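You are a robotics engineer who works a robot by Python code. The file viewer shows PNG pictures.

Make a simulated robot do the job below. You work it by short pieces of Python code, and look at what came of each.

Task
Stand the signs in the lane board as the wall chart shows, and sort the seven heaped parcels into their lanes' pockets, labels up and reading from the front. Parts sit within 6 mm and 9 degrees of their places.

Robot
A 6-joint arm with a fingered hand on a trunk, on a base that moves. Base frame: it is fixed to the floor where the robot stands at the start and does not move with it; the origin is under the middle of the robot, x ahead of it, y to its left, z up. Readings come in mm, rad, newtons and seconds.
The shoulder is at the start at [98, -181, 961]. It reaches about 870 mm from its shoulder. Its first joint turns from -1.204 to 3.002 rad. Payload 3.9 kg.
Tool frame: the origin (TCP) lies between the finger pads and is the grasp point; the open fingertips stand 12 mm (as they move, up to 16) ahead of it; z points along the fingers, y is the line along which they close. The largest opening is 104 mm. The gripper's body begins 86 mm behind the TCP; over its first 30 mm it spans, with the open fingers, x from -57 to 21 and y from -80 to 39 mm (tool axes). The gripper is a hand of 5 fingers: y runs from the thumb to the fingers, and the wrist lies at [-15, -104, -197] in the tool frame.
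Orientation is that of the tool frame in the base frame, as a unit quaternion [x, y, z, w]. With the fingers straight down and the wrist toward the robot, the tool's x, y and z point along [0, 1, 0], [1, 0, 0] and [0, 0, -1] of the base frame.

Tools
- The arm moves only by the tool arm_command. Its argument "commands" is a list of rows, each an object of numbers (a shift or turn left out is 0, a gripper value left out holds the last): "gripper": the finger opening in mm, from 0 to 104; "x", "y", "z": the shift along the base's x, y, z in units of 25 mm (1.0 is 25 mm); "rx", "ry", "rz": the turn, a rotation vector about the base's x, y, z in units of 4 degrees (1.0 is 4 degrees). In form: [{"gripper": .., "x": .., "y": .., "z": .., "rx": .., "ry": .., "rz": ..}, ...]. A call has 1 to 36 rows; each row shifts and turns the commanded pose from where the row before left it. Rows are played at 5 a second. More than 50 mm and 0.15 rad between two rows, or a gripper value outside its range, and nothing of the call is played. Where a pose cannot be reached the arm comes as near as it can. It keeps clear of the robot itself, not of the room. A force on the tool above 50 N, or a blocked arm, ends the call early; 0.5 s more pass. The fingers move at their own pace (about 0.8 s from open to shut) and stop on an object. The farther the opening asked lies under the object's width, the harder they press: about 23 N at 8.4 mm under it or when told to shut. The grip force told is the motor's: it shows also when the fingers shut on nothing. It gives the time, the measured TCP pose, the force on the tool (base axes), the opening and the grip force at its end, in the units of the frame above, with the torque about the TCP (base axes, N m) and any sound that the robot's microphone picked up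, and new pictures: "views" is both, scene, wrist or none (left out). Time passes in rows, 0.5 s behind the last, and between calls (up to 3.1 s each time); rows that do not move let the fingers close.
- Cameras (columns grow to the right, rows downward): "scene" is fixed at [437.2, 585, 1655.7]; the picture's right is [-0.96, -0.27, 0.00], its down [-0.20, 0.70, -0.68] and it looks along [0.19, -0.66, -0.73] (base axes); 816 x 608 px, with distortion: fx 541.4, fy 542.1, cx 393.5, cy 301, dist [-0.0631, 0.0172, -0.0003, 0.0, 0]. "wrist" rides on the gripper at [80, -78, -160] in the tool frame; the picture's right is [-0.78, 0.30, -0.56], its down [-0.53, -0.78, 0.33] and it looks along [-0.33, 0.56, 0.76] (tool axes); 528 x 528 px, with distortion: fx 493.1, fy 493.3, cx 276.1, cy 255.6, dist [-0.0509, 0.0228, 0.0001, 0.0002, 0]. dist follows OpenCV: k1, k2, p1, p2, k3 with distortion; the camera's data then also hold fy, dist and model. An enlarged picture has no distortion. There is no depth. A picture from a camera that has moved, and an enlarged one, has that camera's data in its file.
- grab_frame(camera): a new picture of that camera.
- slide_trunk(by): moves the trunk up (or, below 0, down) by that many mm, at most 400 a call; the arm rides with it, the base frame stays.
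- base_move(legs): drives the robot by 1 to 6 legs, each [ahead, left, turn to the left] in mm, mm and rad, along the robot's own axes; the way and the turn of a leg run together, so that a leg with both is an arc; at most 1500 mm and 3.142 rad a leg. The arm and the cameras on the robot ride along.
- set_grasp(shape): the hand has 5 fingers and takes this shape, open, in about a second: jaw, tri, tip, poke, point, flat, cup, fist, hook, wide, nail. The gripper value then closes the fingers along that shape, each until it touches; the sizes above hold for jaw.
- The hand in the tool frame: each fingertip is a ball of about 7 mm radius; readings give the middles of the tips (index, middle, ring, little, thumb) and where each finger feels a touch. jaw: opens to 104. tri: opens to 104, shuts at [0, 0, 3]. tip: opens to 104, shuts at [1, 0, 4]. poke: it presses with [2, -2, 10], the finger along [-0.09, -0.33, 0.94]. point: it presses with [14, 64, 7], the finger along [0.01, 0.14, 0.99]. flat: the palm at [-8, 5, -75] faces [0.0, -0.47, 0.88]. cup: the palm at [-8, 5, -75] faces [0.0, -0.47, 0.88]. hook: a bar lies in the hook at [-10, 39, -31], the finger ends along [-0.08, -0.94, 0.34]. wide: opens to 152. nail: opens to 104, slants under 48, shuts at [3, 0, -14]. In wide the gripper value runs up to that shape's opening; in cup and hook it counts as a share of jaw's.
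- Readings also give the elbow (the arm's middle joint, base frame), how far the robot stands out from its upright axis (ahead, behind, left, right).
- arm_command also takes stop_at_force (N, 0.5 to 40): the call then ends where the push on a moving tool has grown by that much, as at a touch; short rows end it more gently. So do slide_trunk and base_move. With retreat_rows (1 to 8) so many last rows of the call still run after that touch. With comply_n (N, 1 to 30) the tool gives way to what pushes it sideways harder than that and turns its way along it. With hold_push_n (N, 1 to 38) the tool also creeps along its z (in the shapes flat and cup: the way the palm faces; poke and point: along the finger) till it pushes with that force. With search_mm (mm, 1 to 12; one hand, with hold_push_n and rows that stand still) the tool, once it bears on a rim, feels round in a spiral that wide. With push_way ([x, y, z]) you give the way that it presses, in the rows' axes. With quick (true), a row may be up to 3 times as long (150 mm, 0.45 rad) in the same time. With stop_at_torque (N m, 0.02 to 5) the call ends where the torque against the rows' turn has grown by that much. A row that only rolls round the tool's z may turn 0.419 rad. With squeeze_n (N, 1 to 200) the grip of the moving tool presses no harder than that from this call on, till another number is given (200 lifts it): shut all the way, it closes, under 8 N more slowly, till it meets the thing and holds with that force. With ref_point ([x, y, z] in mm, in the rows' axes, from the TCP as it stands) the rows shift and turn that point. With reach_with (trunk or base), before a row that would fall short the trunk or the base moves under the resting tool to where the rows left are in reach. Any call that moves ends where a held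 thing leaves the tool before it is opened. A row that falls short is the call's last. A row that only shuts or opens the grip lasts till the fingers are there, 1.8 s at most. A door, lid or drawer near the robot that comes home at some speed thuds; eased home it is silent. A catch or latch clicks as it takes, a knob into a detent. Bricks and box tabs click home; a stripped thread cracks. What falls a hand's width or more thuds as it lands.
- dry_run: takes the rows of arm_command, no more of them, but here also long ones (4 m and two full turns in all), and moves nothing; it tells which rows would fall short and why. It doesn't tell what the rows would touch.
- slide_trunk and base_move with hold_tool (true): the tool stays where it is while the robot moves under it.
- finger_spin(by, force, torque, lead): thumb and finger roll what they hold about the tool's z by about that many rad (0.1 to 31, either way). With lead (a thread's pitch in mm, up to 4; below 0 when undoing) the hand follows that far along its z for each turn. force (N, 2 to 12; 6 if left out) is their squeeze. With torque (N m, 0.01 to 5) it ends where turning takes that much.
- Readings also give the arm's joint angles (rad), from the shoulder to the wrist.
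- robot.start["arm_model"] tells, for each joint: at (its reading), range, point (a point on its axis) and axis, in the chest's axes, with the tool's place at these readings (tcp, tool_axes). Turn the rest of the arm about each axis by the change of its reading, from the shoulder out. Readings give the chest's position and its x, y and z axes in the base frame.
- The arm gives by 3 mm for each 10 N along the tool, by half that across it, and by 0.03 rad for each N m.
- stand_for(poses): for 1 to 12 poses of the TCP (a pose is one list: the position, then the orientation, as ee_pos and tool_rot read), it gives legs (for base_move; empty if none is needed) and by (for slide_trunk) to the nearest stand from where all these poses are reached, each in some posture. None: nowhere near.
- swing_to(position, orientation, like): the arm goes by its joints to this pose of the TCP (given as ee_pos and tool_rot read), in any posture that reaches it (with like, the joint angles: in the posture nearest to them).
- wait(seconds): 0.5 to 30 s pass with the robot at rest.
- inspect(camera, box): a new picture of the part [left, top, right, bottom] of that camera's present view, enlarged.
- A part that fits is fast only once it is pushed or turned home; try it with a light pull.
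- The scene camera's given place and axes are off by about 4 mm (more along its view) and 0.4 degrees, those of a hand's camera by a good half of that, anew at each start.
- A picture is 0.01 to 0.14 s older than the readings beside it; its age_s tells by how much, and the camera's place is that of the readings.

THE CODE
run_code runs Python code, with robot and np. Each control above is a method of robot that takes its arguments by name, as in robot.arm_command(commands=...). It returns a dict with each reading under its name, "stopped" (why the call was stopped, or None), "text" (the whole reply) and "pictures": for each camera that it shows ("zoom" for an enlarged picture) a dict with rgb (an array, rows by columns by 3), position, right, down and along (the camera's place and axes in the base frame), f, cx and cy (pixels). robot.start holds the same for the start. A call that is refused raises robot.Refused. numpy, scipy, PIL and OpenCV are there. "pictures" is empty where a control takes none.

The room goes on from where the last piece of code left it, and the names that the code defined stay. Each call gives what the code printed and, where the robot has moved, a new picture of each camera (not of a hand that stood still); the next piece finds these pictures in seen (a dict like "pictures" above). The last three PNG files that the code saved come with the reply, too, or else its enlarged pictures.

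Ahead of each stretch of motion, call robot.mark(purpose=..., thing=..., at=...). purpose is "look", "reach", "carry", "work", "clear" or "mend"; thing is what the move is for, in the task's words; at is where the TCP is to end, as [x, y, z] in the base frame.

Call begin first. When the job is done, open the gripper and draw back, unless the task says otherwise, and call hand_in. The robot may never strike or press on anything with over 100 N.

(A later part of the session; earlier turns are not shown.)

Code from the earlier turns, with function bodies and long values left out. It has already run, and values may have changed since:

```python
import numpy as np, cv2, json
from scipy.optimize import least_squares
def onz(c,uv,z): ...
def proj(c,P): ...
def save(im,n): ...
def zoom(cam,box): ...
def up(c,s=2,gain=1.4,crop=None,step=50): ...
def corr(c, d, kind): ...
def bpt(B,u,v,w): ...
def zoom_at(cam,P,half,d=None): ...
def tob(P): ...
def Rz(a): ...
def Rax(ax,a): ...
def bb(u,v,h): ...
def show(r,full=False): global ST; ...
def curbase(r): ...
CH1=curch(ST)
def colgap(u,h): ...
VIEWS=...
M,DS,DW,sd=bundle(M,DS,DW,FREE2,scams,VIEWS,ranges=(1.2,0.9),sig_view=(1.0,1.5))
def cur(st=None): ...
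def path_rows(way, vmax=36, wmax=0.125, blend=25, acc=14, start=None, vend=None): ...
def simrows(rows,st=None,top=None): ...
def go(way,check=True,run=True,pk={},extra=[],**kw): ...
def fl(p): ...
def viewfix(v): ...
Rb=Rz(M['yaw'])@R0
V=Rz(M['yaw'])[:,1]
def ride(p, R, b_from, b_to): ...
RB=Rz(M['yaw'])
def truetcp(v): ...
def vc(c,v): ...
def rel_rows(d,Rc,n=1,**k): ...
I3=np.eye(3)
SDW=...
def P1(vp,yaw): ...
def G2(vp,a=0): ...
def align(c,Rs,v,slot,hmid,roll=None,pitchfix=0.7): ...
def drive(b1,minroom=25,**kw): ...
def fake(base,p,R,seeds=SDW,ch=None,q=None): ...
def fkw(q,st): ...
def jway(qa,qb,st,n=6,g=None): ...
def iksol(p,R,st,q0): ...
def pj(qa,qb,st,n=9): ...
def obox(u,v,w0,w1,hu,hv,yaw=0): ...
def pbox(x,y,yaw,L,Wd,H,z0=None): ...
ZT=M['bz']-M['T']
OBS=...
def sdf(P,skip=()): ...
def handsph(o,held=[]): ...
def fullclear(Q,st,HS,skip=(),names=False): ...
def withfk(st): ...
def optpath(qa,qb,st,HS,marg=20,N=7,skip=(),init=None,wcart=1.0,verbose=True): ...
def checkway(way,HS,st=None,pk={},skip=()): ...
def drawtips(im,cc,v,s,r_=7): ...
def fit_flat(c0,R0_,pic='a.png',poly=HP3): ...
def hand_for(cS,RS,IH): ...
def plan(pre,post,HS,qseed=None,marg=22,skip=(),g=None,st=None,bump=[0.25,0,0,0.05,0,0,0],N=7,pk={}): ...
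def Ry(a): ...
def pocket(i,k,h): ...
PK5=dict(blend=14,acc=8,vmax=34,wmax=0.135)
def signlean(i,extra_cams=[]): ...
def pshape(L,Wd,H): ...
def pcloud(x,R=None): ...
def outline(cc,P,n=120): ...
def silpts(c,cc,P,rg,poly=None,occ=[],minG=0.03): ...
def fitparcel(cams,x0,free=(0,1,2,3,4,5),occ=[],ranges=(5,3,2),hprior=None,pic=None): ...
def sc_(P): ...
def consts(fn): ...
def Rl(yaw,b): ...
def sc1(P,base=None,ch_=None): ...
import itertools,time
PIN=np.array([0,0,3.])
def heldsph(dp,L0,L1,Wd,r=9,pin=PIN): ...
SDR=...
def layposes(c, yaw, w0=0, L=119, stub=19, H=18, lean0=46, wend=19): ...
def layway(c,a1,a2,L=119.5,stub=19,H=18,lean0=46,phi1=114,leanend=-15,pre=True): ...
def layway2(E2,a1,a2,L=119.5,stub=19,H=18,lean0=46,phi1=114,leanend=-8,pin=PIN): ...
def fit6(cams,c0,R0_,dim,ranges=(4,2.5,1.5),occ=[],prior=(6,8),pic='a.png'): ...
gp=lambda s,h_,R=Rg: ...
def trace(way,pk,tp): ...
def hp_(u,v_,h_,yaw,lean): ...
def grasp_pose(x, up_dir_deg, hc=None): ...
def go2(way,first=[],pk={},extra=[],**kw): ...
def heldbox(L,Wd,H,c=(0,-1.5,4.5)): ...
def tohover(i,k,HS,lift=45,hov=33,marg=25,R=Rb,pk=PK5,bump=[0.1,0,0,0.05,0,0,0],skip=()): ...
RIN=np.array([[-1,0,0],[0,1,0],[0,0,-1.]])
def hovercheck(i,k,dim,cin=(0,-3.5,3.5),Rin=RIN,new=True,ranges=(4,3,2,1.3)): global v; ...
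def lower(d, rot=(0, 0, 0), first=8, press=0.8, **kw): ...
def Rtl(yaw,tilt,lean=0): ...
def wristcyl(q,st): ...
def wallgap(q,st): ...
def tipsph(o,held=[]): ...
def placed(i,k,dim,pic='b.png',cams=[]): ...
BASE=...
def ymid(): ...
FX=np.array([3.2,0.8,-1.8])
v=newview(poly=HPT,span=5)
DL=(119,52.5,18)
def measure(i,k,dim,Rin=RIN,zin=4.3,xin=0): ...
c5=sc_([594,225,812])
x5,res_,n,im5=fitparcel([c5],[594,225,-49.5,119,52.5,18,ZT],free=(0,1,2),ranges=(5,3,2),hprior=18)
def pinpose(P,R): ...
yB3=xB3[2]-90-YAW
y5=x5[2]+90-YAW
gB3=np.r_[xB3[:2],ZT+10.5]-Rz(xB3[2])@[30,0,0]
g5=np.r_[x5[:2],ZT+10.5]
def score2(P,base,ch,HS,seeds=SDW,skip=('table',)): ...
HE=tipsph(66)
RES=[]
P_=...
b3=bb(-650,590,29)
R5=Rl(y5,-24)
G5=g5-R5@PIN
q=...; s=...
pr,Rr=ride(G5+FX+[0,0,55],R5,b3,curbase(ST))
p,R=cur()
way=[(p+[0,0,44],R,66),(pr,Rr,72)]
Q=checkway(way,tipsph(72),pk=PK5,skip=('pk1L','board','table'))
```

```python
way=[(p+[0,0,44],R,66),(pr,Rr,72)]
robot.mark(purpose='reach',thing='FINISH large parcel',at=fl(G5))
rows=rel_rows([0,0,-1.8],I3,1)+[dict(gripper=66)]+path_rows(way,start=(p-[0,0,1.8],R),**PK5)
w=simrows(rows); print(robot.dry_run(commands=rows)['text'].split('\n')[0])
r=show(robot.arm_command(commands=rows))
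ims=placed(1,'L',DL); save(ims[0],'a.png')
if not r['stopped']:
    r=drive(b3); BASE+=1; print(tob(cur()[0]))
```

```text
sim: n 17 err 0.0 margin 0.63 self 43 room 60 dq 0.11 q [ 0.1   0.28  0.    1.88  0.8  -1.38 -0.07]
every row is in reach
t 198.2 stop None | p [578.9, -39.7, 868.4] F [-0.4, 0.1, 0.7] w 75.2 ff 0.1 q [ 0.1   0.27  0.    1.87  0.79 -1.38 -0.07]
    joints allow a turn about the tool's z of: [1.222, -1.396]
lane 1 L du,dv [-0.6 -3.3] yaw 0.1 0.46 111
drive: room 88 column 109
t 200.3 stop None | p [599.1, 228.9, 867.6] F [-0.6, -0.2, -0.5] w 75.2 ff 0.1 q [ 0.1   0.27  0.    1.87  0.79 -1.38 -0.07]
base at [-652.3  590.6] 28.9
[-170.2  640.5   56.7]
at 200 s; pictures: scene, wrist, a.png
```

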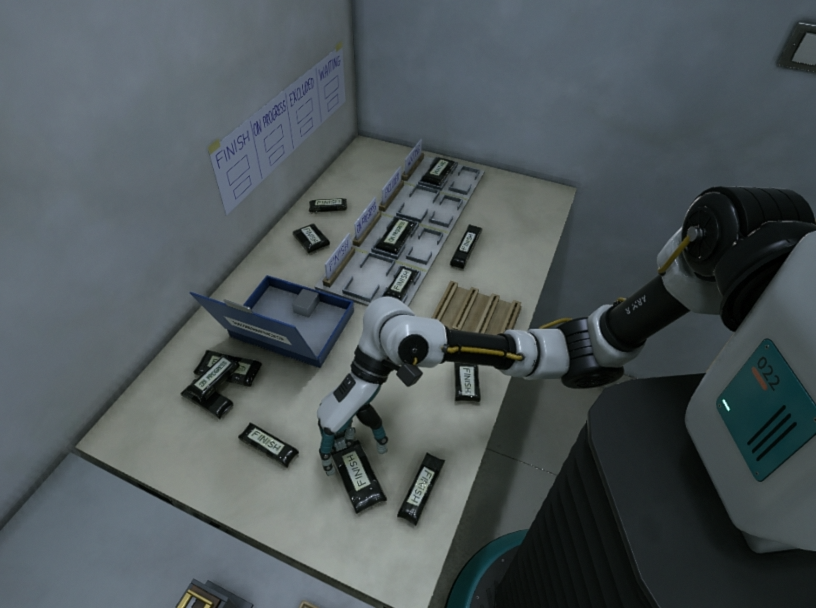

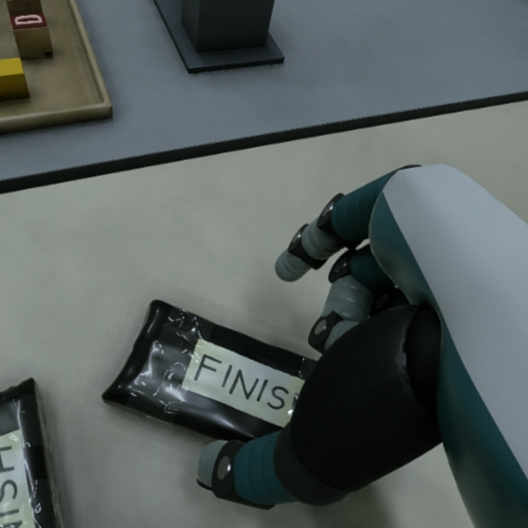

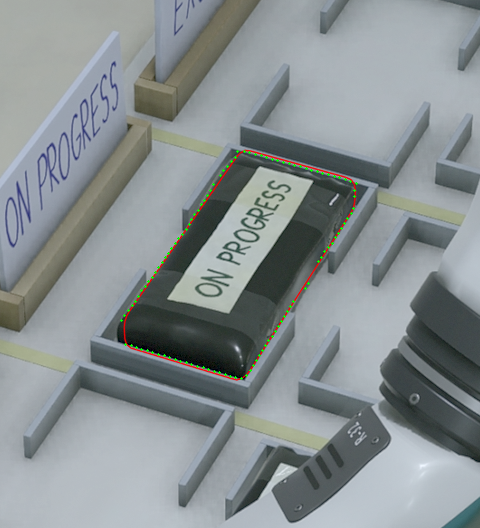

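```python
def plainview(d):
    global v
    v=dict(cams=[],st={k:a for k,a in ST.items() if k!='pictures'},base=BASE,signs=(),d0=np.r_[d,0,0,0],d=np.r_[d,0,0,0]); VIEWS.append(v); return v
def outl(im,cc,x,s=2,col=(255,0,0)):
    X,_=outline(cc,pcloud(x)); cv2.polylines(im,[((X+.5-.5/s)*8*s).astype(np.int32)],True,col,1,cv2.LINE_AA,3); return im
v=plainview(np.array([-3.2,-0.8,1.8]))
zc=zoom('wrist',[60,220,340,500]); cs=zoom_at('scene',g5+[0,0,30],60); csc=corr(cs,DS,0)
save(drawtips(outl(up(zc,2,1.5),vc(zc,v),x5),vc(zc,v),v,2),'a.png'); save(drawtips(outl(up(cs,2,1.5),csc,x5),csc,v,2),'b.png')
```

```text
at 200 s; pictures: a.png, b.png
```

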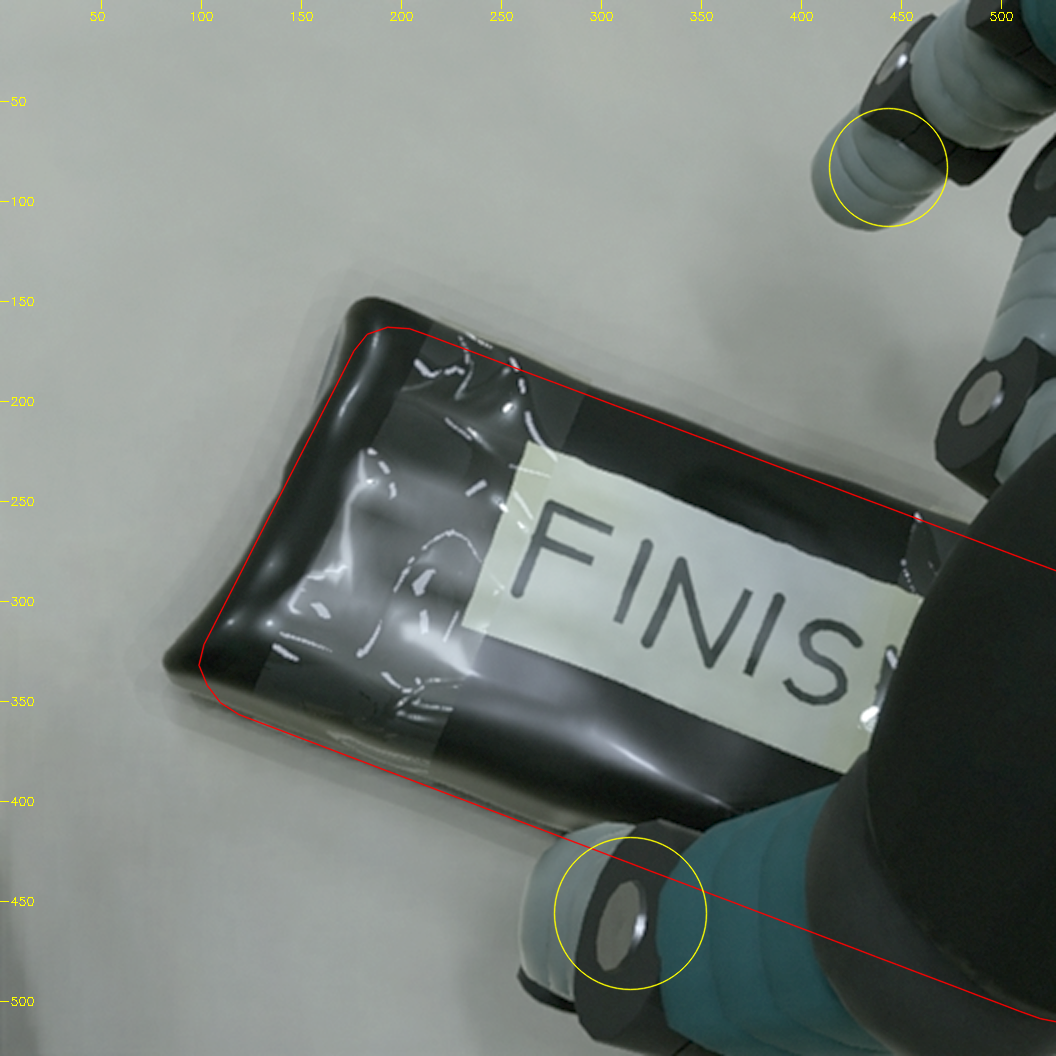

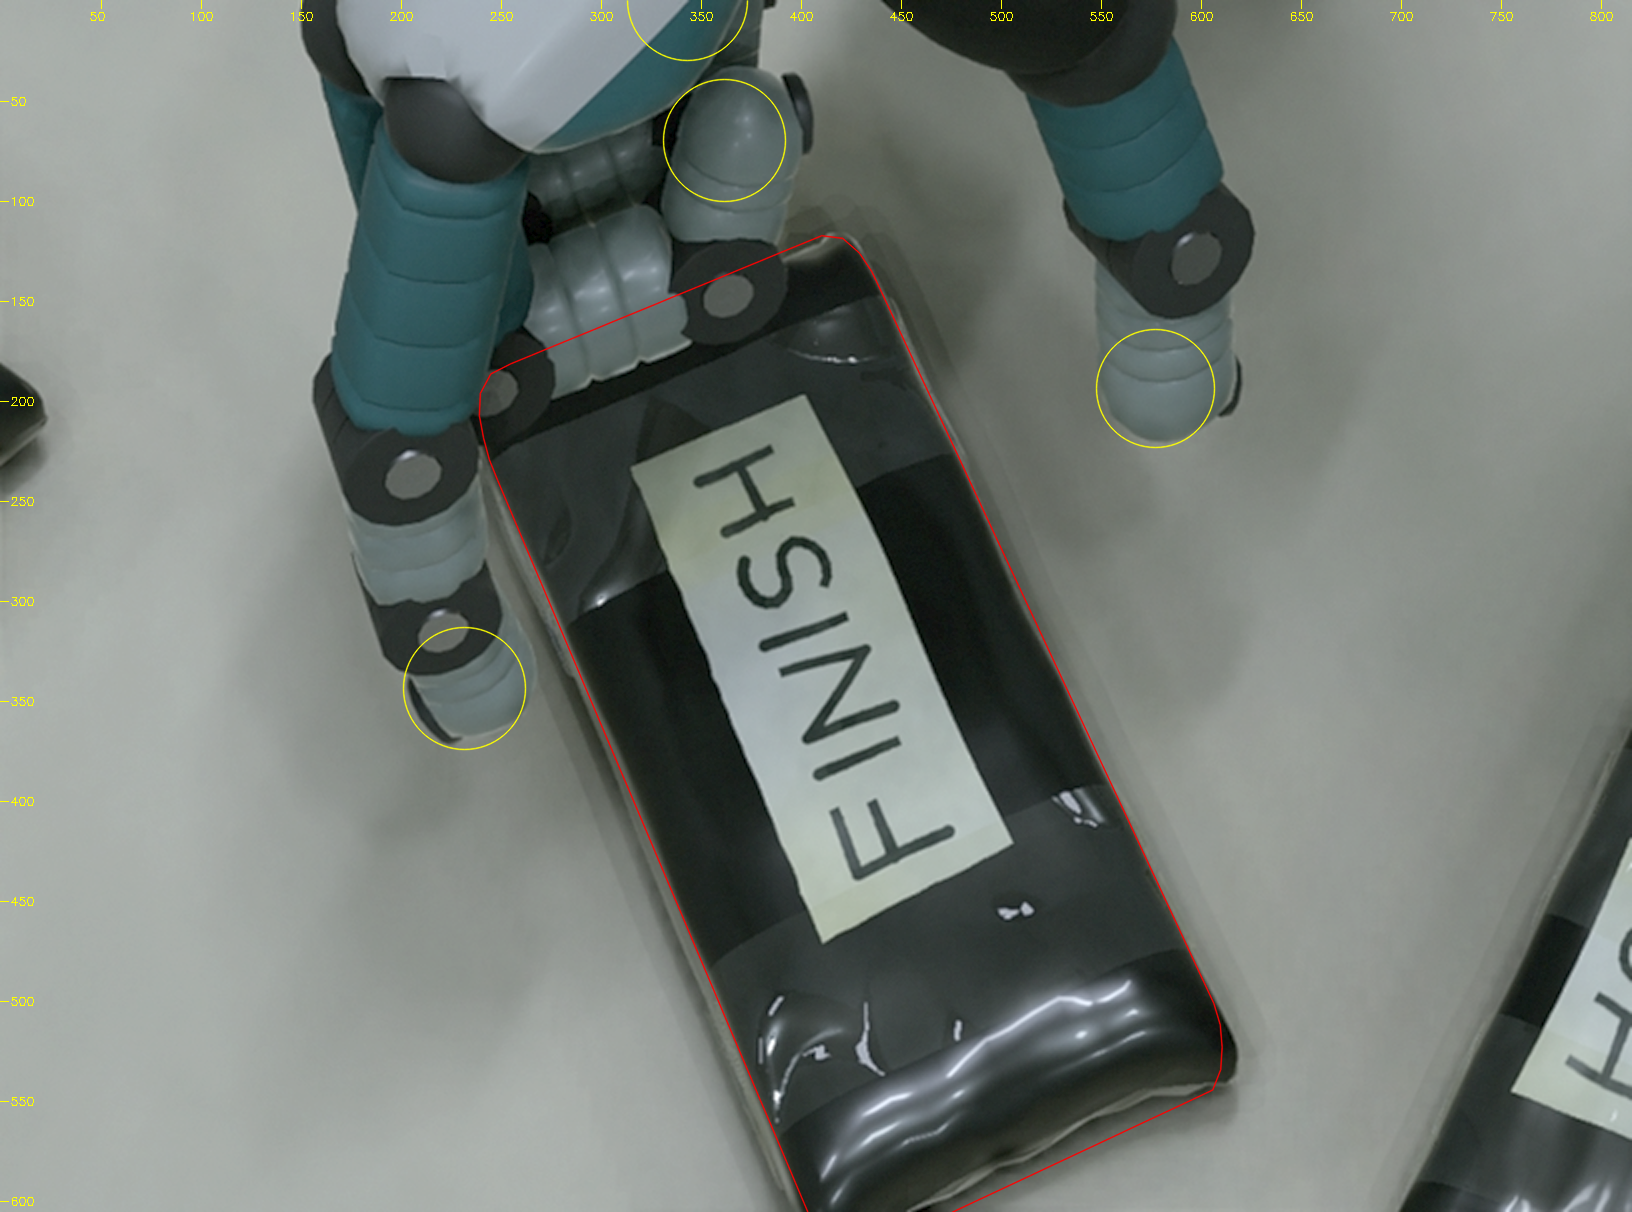

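```python
def solved(pairs,tips,zc,csc,zlab,d0):
    # pairs: (wrist px, scene px) of the same points; tips: (finger index, scene px)
    def f(y):
        v['d'][:3]=y[:3]; cw=vc(zc,v); pt,Rt=truetcp(v); e=[]
        for a,b in pairs:
            P_=onz(csc,b,zlab+y[3]); e+=list((proj(cw,P_)-a)*0.28/0.5)
        for i,b in tips: e+=list((proj(csc,pt+Rt@np.array(v['st']['fingertips'][i]))-b)*0.24/0.8)
        return np.r_[e,(y[:3]-d0)/3,y[3]/0.7]
    s=least_squares(f,np.r_[d0,0.]); f(s.x); print('d',s.x.round(1),'res',np.abs(s.fun).max().round(1)); return s.x
solved([((263,220),(411,471)),((231,313),(506,421))],[(0,(236,339)),(4,(582,189)),(1,(366,64))],zc,csc,ZT+18,np.array([-3.2,-0.8,1.8]))
G=G5+viewfix(v)+Rz(x5[2])@[0.8,0,0]
r=go2([(G,R5,69)],pk=dict(acc=7,vmax=22,vend=4),extra=[dict(gripper=0),{}],squeeze_n=6); print(r['fingertips'],G)
```

```text
d [-1.7 -3.9 -1.2  0.1] res 2.1
sim: n 8 err 0.0 margin 0.64 self 28 room 41 dq 0.04 q [ 0.09  0.24  0.    1.72  0.8  -1.27 -0.2 ]
t 203.9 stop None | p [597.6, 230.1, 816.0] F [-0.7, 0.0, -0.2] w 48.4 ff 5.8 q [ 0.08  0.24  0.    1.74  0.78 -1.28 -0.19]
    mean force: [-0.01, 0.02, -0.01]
    touch: [[-0.1, 25.4, 4.4], -, -, -, [-0.2, -27.9, 2.7]]
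    joints allow a turn about the tool's z of: [0.873, -1.92]
[[0.3, 30.0, 3.4], [-8.6, -3.0, -52.6], [-24.6, -6.7, -61.2], [-35.9, -6.7, -66.8], [0.2, -34.1, 3.3]] [597.7 228.9 817.5]
at 204 s; pictures: scene, wrist
```

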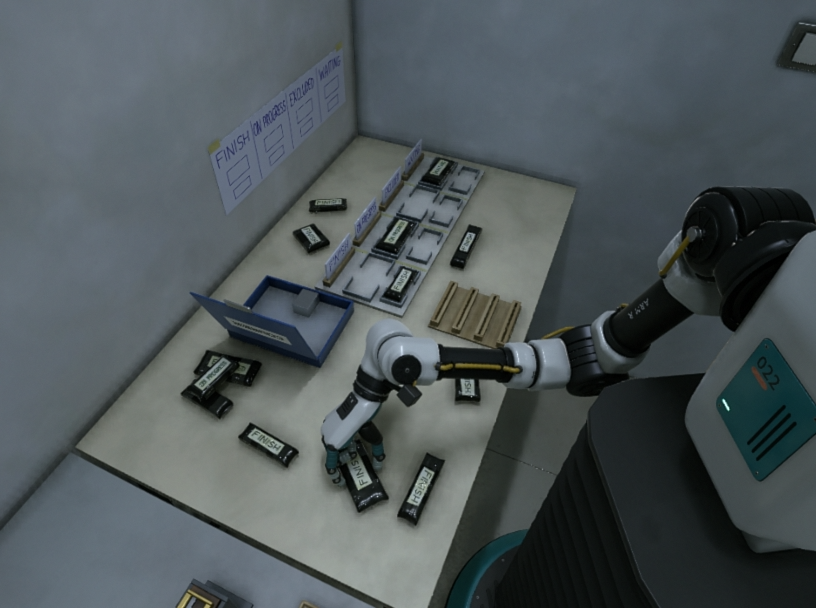

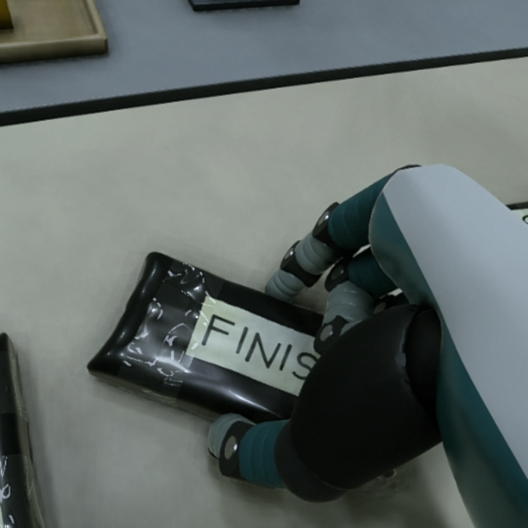

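```python
OBS.pop('s5',None)
def heldlean(L,Wd,H,lean,y0=-2,drop=1.3):
    Rp=Rax([0,1,0],lean); r=H/2
    return [tuple(PIN+Rp@[x,y0+y,drop])+(r,) for x in np.linspace(-L/2+r,L/2-r,5) for y in(-Wd/2+r,0,Wd/2-r)]
RP0=Rl(0,-24); print((RP0@Rax([0,1,0],-24)@[1,0,0]).round(2))
HL=tipsph(50,heldlean(120,54,18,-24))
p,R=cur(); T=pocket(0,'L',33)-RP0@PIN+FX+RP0@[0,2.5,0]
way=[(p+[0,0,52],R,None),(bpt(M,-95,330,62),Rl(14,-24),None),(T+[0,0,24],RP0,None),(T,RP0,None)]
Q=checkway(way,HL,pk=PK5,skip=('table',)); print(Q[:,1].max(),Q[:,5].max()); trace(way,PK5,PIN)
```

```text
[ 0.1  1.  -0. ]
check: rows 20 ikerr 277.9 dq 0.76 margin 0.00 min clear 26 to s6 (sphere 31, halfrow 2) self 26
1.8929730826594668 0.5219760204888496
[-172.  641.   13.] [-173.  642.   10.] 
[-172.  641.   28.] [-173.  642.   25.] 
[-171.  640.   51.] [-172.  641.   48.] 
[-165.  613.   58.] [-166.  614.   55.] 
[-157.  581.   58.] [-158.  582.   55.] 
[-149.  550.   59.] [-150.  551.   56.] 
[-141.  518.   59.] [-142.  519.   56.] 
[-134.  487.   60.] [-134.  488.   57.] 
[-126.  456.   60.] [-127.  457.   57.] 
[-118.  424.   61.] [-119.  425.   58.] 
[-110.  393.   61.] [-111.  394.   58.] 
[-103.  361.   62.] [-103.  362.   59.] 
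[-93. 330.  62.] [-93. 331.  59.] 
[-72. 306.  61.] [-73. 307.  58.] 
[-50. 282.  60.] [-50. 283.  58.] 
[-28. 258.  59.] [-28. 259.  57.] 
[ -8. 236.  59.] [ -8. 237.  56.] 
[  8. 219.  55.] [  8. 221.  53.] 
[ 11. 216.  42.] [ 11. 217.  39.] 
[ 11. 216.  34.] [ 11. 217.  31.]
at 204 s; pictures: none, as the robot has not moved
```

```python
way=plan([(p+[0,0,50],R,None)],[(T+[0,0,20],RP0,None),(T,RP0,None)],HL,marg=26,pk=PK5,bump=[0.1,0,0,0,0,0,0]); Q=checkway(way,HL,pk=PK5,skip=('table',)); print(Q[:,1].max(),Q[:,5].max()); trace(way,PK5,PIN); print(Q[::4].round(2))
```

```text
opt cost 3.2 min clear mid 26 self 38 len 467 [[-147.0, 599.0, 49.0], [-113.0, 530.0, 48.0], [-79.0, 453.0, 55.0], [-41.0, 368.0, 62.0], [-4.0, 276.0, 64.0]]
check: rows 19 ikerr 0.0 dq 0.10 margin 0.64 min clear -0 to table (sphere 33, halfrow 0) self 26
check: rows 19 ikerr 0.0 dq 0.10 margin 0.64 min clear 8 to board (sphere 21, halfrow 38) self 26
1.1122452100608753 -0.6991146616440285
[-172.  641.   13.] [-173.  642.   10.] 
[-172.  641.   29.] [-173.  642.   26.] 
[-170.  638.   51.] [-171.  639.   49.] 
[-154.  612.   51.] [-155.  612.   48.] 
[-138.  582.   48.] [-139.  583.   45.] 
[-123.  552.   48.] [-124.  553.   45.] 
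[-109.  522.   49.] [-110.  523.   46.] 
[-96. 491.  51.] [-97. 492.  48.] 
[-83. 461.  54.] [-83. 462.  51.] 
[-69. 430.  56.] [-70. 431.  54.] 
[-55. 400.  60.] [-56. 401.  58.] 
[-42. 369.  62.] [-42. 371.  59.] 
[-28. 339.  64.] [-29. 340.  61.] 
[-15. 308.  63.] [-16. 309.  61.] 
[ -4. 276.  63.] [ -4. 278.  60.] 
[  5. 246.  59.] [  4. 248.  56.] 
[  9. 224.  54.] [  9. 225.  52.] 
[ 11. 216.  42.] [ 11. 217.  39.] 
[ 11. 216.  34.] [ 11. 217.  31.] 
[[ 0.1  0.2  0.   1.7  0.8 -1.3 -0.2]
 [ 0.1  0.2  0.   1.8  0.8 -1.3 -0.1]
 [ 0.1  0.4  0.   1.9  0.9 -1.3 -0.1]
 [ 0.   0.6  0.   1.8  1.  -1.1  0. ]
 [-0.1  0.8  0.   1.7  1.2 -1.   0. ]
 [-0.1  0.9  0.   1.6  1.3 -0.9  0.1]
 [-0.1  1.1  0.   1.5  1.5 -0.8  0. ]
 [-0.1  1.1  0.   1.4  1.6 -0.7  0. ]
 [-0.   1.1  0.   1.2  1.6 -0.7 -0.1]
 [ 0.   1.1  0.   1.   1.6 -0.7 -0.1]]
at 204 s; pictures: none, as the robot has not moved
```

```python
robot.mark(purpose='carry',thing='FINISH large parcel',at=fl(pocket(0,'L',13)))
r=go(way,pk=PK5); print(r['fingertips'])
Rin=Rax([0,1,0],-24)@RIN; cin=PIN+Rax([0,1,0],-24)@[0,0,1.5]
VIEWS[-1]['d'][:3]=[-3.2,-2,1.5]
d=measure(0,'L',DL,Rin=Rin,zin=cin[2],xin=cin[0])
```

```text
sim: n 19 err 0.0 margin 0.65 self 28 room 47 dq 0.10 q [ 0.11  1.02  0.    0.94  1.59 -0.74 -0.19]
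t 208.7 stop None | p [714.7, -217.8, 845.5] F [-0.1, -0.4, -1.1] w 47.0 ff 5.5 q [ 0.02  1.06  0.    1.03  1.62 -0.69 -0.12]
    touch: [[-1.0, 24.8, 4.7], -, -, -, [-0.1, -28.7, 2.8]]
    joints allow a turn about the tool's z of: [1.745, -0.175]
[[-1.6, 30.5, 4.1], [-9.5, -3.2, -58.0], [-24.2, -5.1, -66.0], [-37.5, -4.5, -70.8], [0.2, -34.1, 3.3]]
coarse [-1.2 -0.4  1.2] 0.9 230 view [-4.3 -2.3  2.1  0.2 -0.2  0.9] 208 0.13
fit6 [-0.4 -0.4 -0.   1.4  8.2 -0.4] 0.38 127
fix [ 4.3  2.3 -2.1] offset uvw [-2.7 -2.9 23.5] rot about u,v,w [ 0.1  8.2 -0.2] in hand [-1.  -2.1  4.2]
by pinch [-2.3 -2.5 23.5] [-0.1 -0.1  0.2]
at 209 s; pictures: scene, wrist, a.png
```

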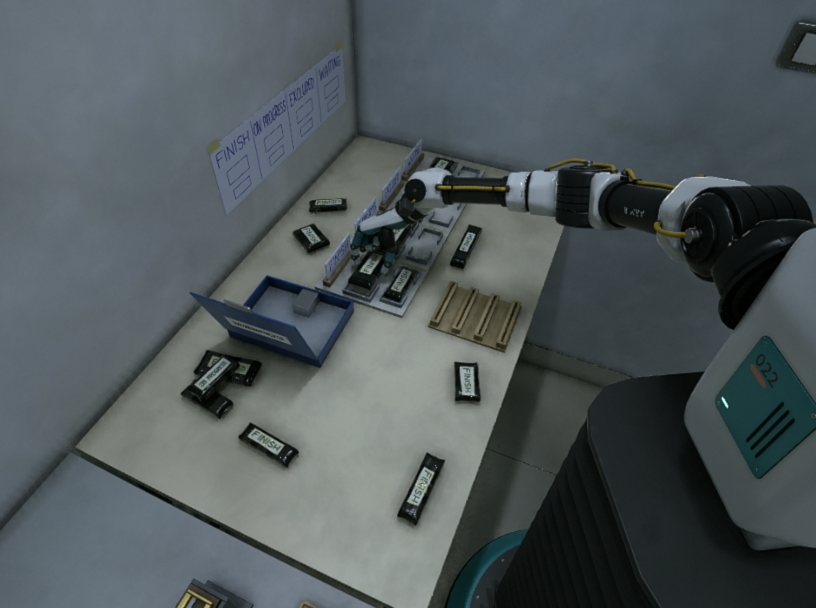

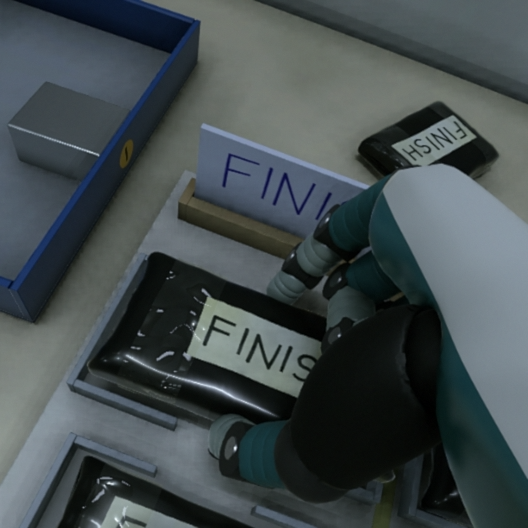

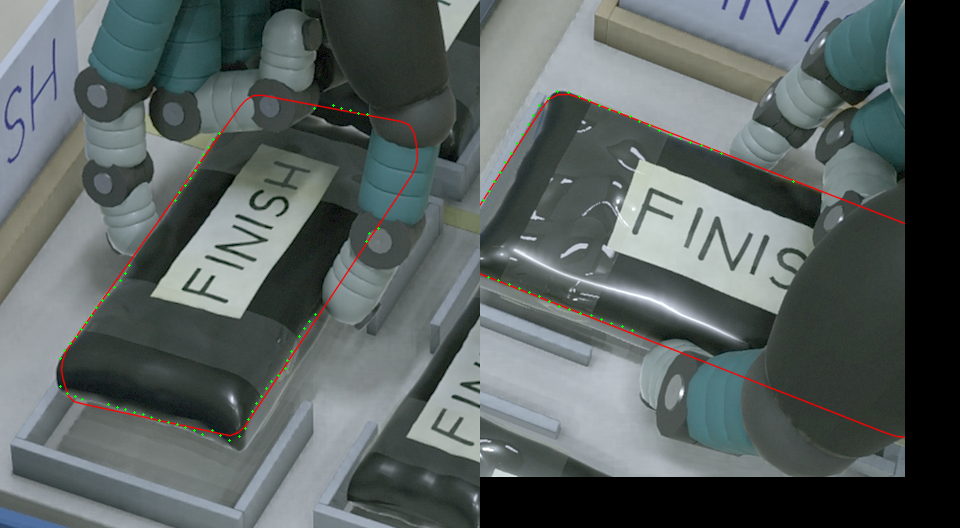

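```python
pt,Rt=truetcp(v); c0=pt+Rt@[cin[0],ymid(),cin[2]]; cs=zoom_at('scene',c0,40); csc=corr(cs,DS,0); im=up(cs,2,2.0)
P_=pshape(*DL)@(Rt@Rin).T+c0; X,_=outline(csc,P_); cv2.polylines(im,[((X+.25)*16).astype(np.int32)],True,(255,0,0),1,cv2.LINE_AA,3)
# label corners as seen on the table, carried along
c5b=c5[0]; lab=onz(corr(cs5:=c5[0],DS,0),np.array([[0,0]]),821) if False else None
save(drawtips(im,csc,v,2),'a.png')
```

```text
at 209 s; pictures: a.png
```

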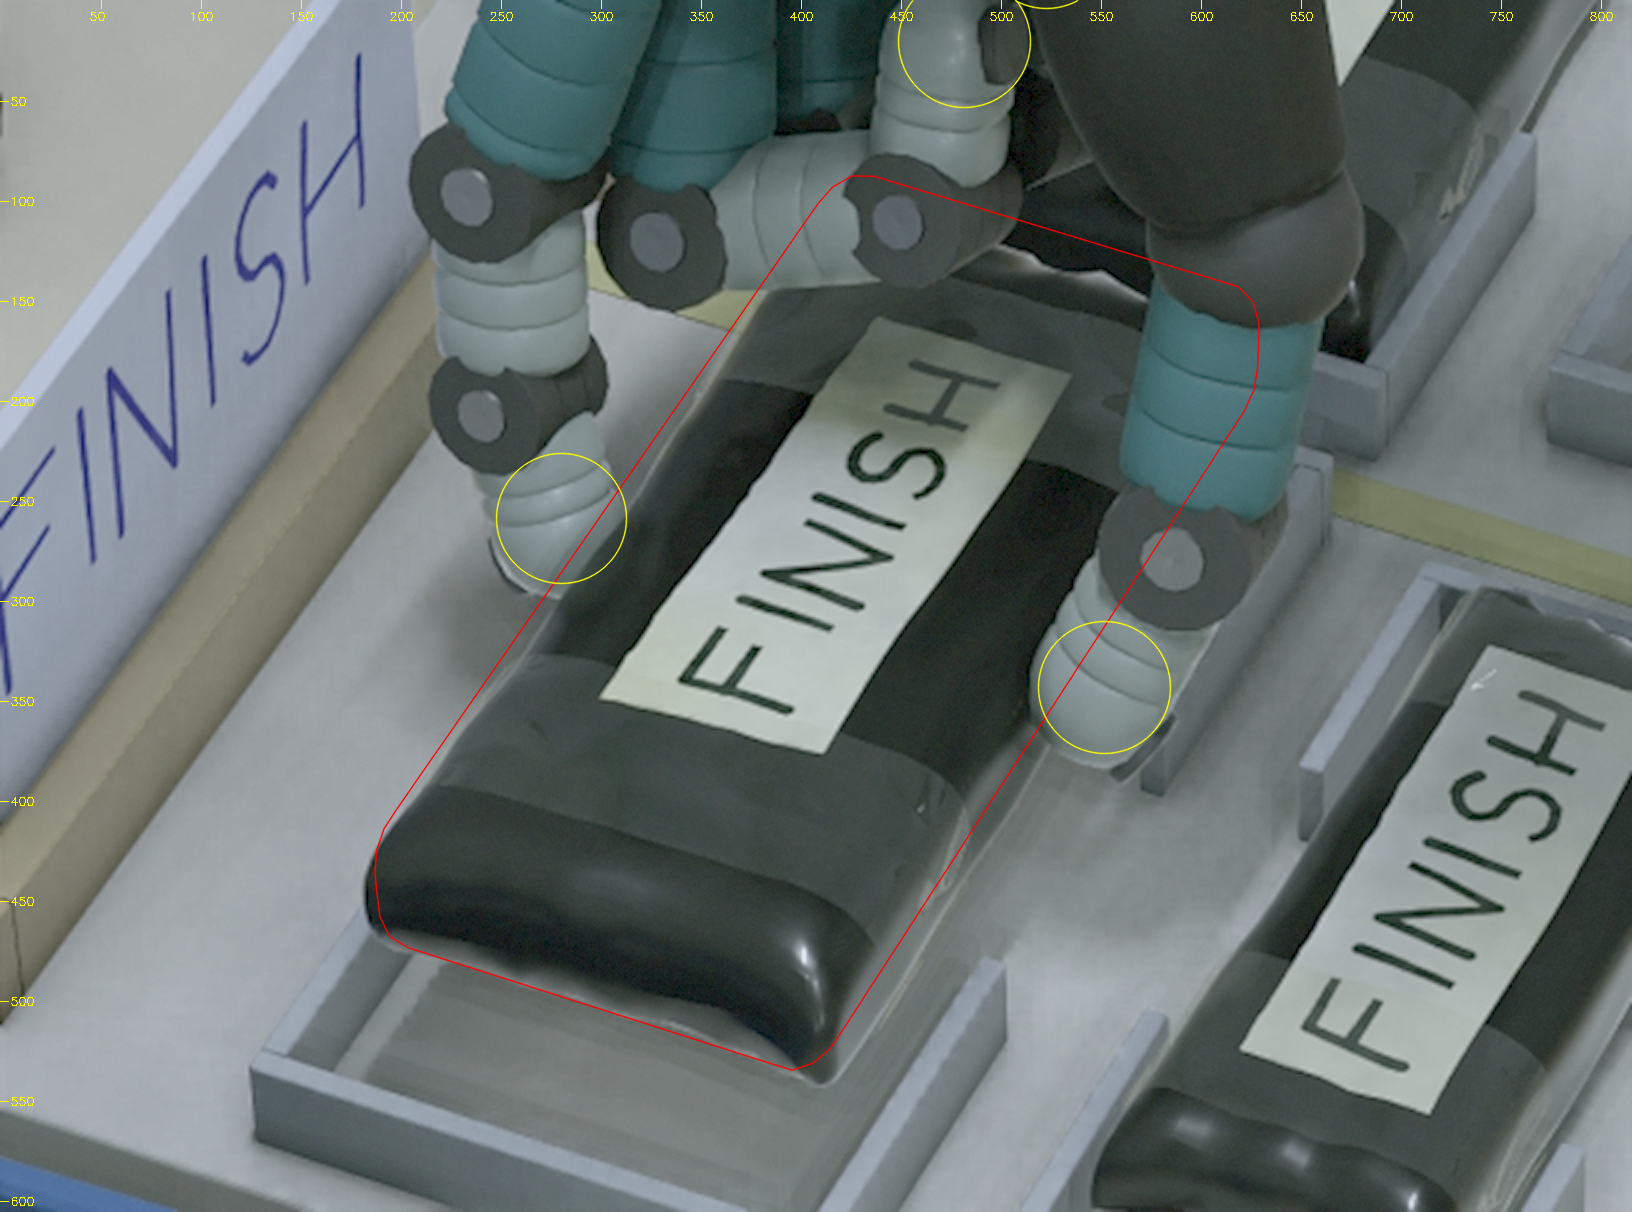

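```python
r=lower((-2.2,-2.8,23.3),(0,0,0),first=8,press=0.8)
c1=zoom_at('scene',pocket(0,'L',10),50); save(up(c1,1,1.8),'a.png'); print(tob(cur()[0]))
```

```text
t 210.7 stop stopped in row 7: the force on the tool changed by as much as was asked; the commanded pose now lies on the row's line, as far along as the tool got | p [719.2, -214.6, 826.9] F [-0.3, -0.1, 3.2] w 47.4 ff 6.1 q [ 0.13  0.99  0.    0.91  1.58 -0.73 -0.22]
    touch: [[0.0, 25.4, 4.9], -, -, -, [-0.2, -28.7, 4.0]]
    joints allow a turn about the tool's z of: [0.0, 0.0]
    stopped in row 7: the force on the tool changed by as much as was asked; the commanded pose now lies on the row's line, as far along as the tool got
went down 18.6 of 23.3
[ 12.5 218.9  16. ]
at 211 s; pictures: scene, wrist, a.png
```

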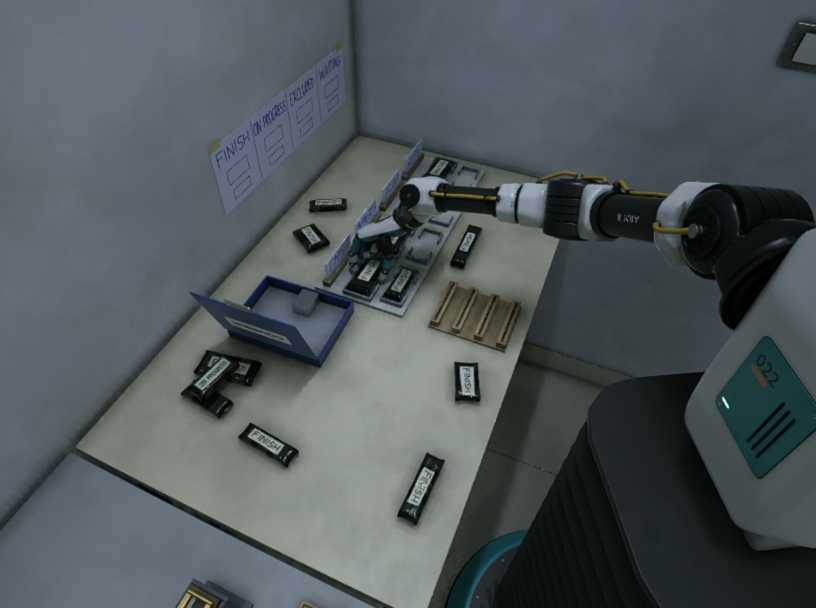

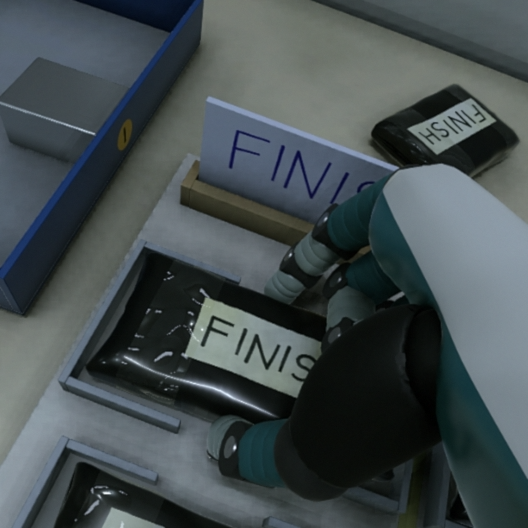

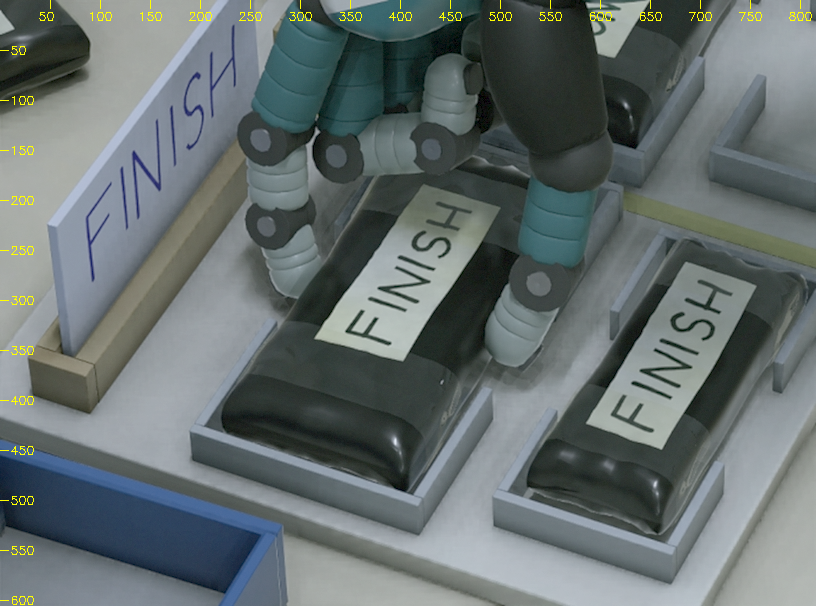

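```python
d=measure(0,'L',DL,Rin=Rin,zin=cin[2],xin=cin[0])
z1=zoom('wrist',[40,220,260,440]); save(up(z1,2,1.8),'b.png')
```

```text
coarse [0.4 1.6 0. ] 0.86 232 view [-3.9 -0.8  2.4 -0.2 -0.1  1. ] 191 0.15
fit6 [-0.7 -0.4  0.2  0.4  0.5 -1.1] 0.23 129
fix [ 3.9  0.8 -2.4] offset uvw [0.3 2.3 5.3] rot about u,v,w [ 0.2  0.5 -0.9] in hand [-1.  -3.2  4. ]
by pinch [0.9 2.8 5.1] [-0.1 -0.1  0.2]
at 211 s; pictures: a.png, b.png
```

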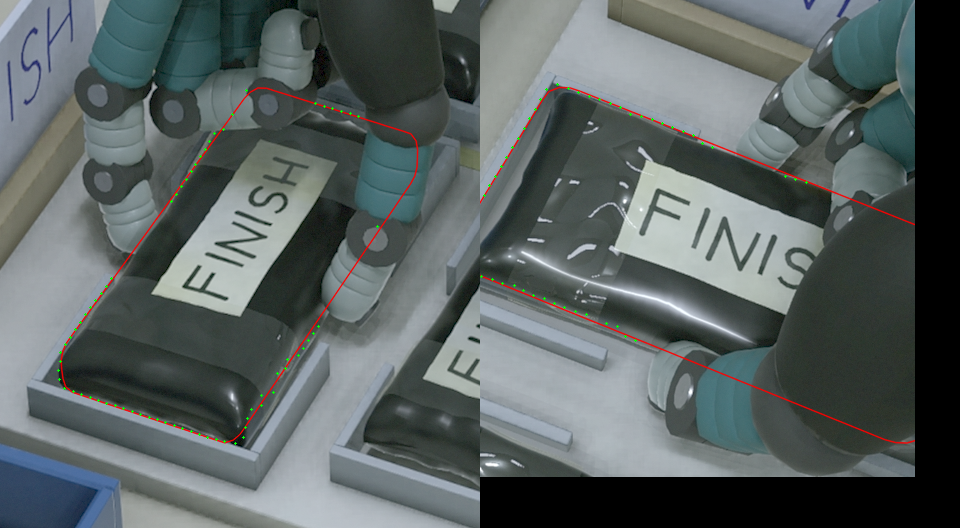

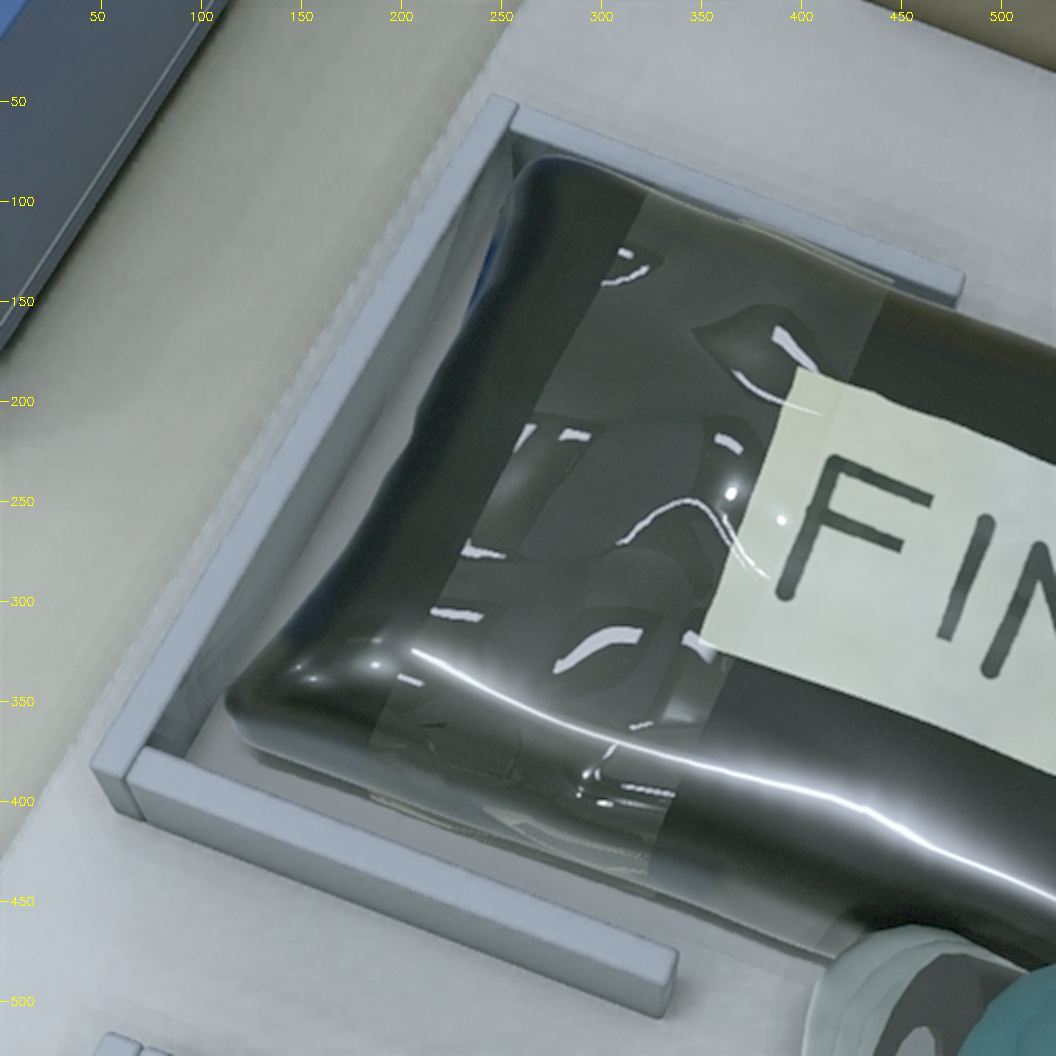

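```python
r=show(robot.wait(seconds=1.0)); print(r['moment'],RB.T@np.array(r['moment']),r['fingertips'])
cs=zoom_at('scene',pocket(0,'L',10)+V*45,26); save(up(cs,2,2.0),'a.png')
cs2=zoom_at('scene',pocket(0,'L',10)-V*45,26); save(up(cs2,2,2.0),'b.png')
```

```text
t 211.7 stop None | p [719.1, -214.6, 826.9] F [0.5, -0.5, 3.1] w 47.5 ff 6.6 q [ 0.13  0.99  0.    0.91  1.57 -0.73 -0.22]
    mean force: [0.1, -0.41, 2.75]
    touch: [[-0.4, 24.5, 4.9], -, -, -, [-0.2, -28.7, 3.4]]
[-0.01, 0.06, -0.03] [-0.   0.1 -0. ] [[0.7, 29.9, 4.1], [-9.5, -3.2, -58.0], [-24.9, -4.1, -65.7], [-37.5, -4.5, -70.8], [0.2, -34.1, 3.3]]
at 212 s; pictures: scene, wrist, a.png, b.png
```

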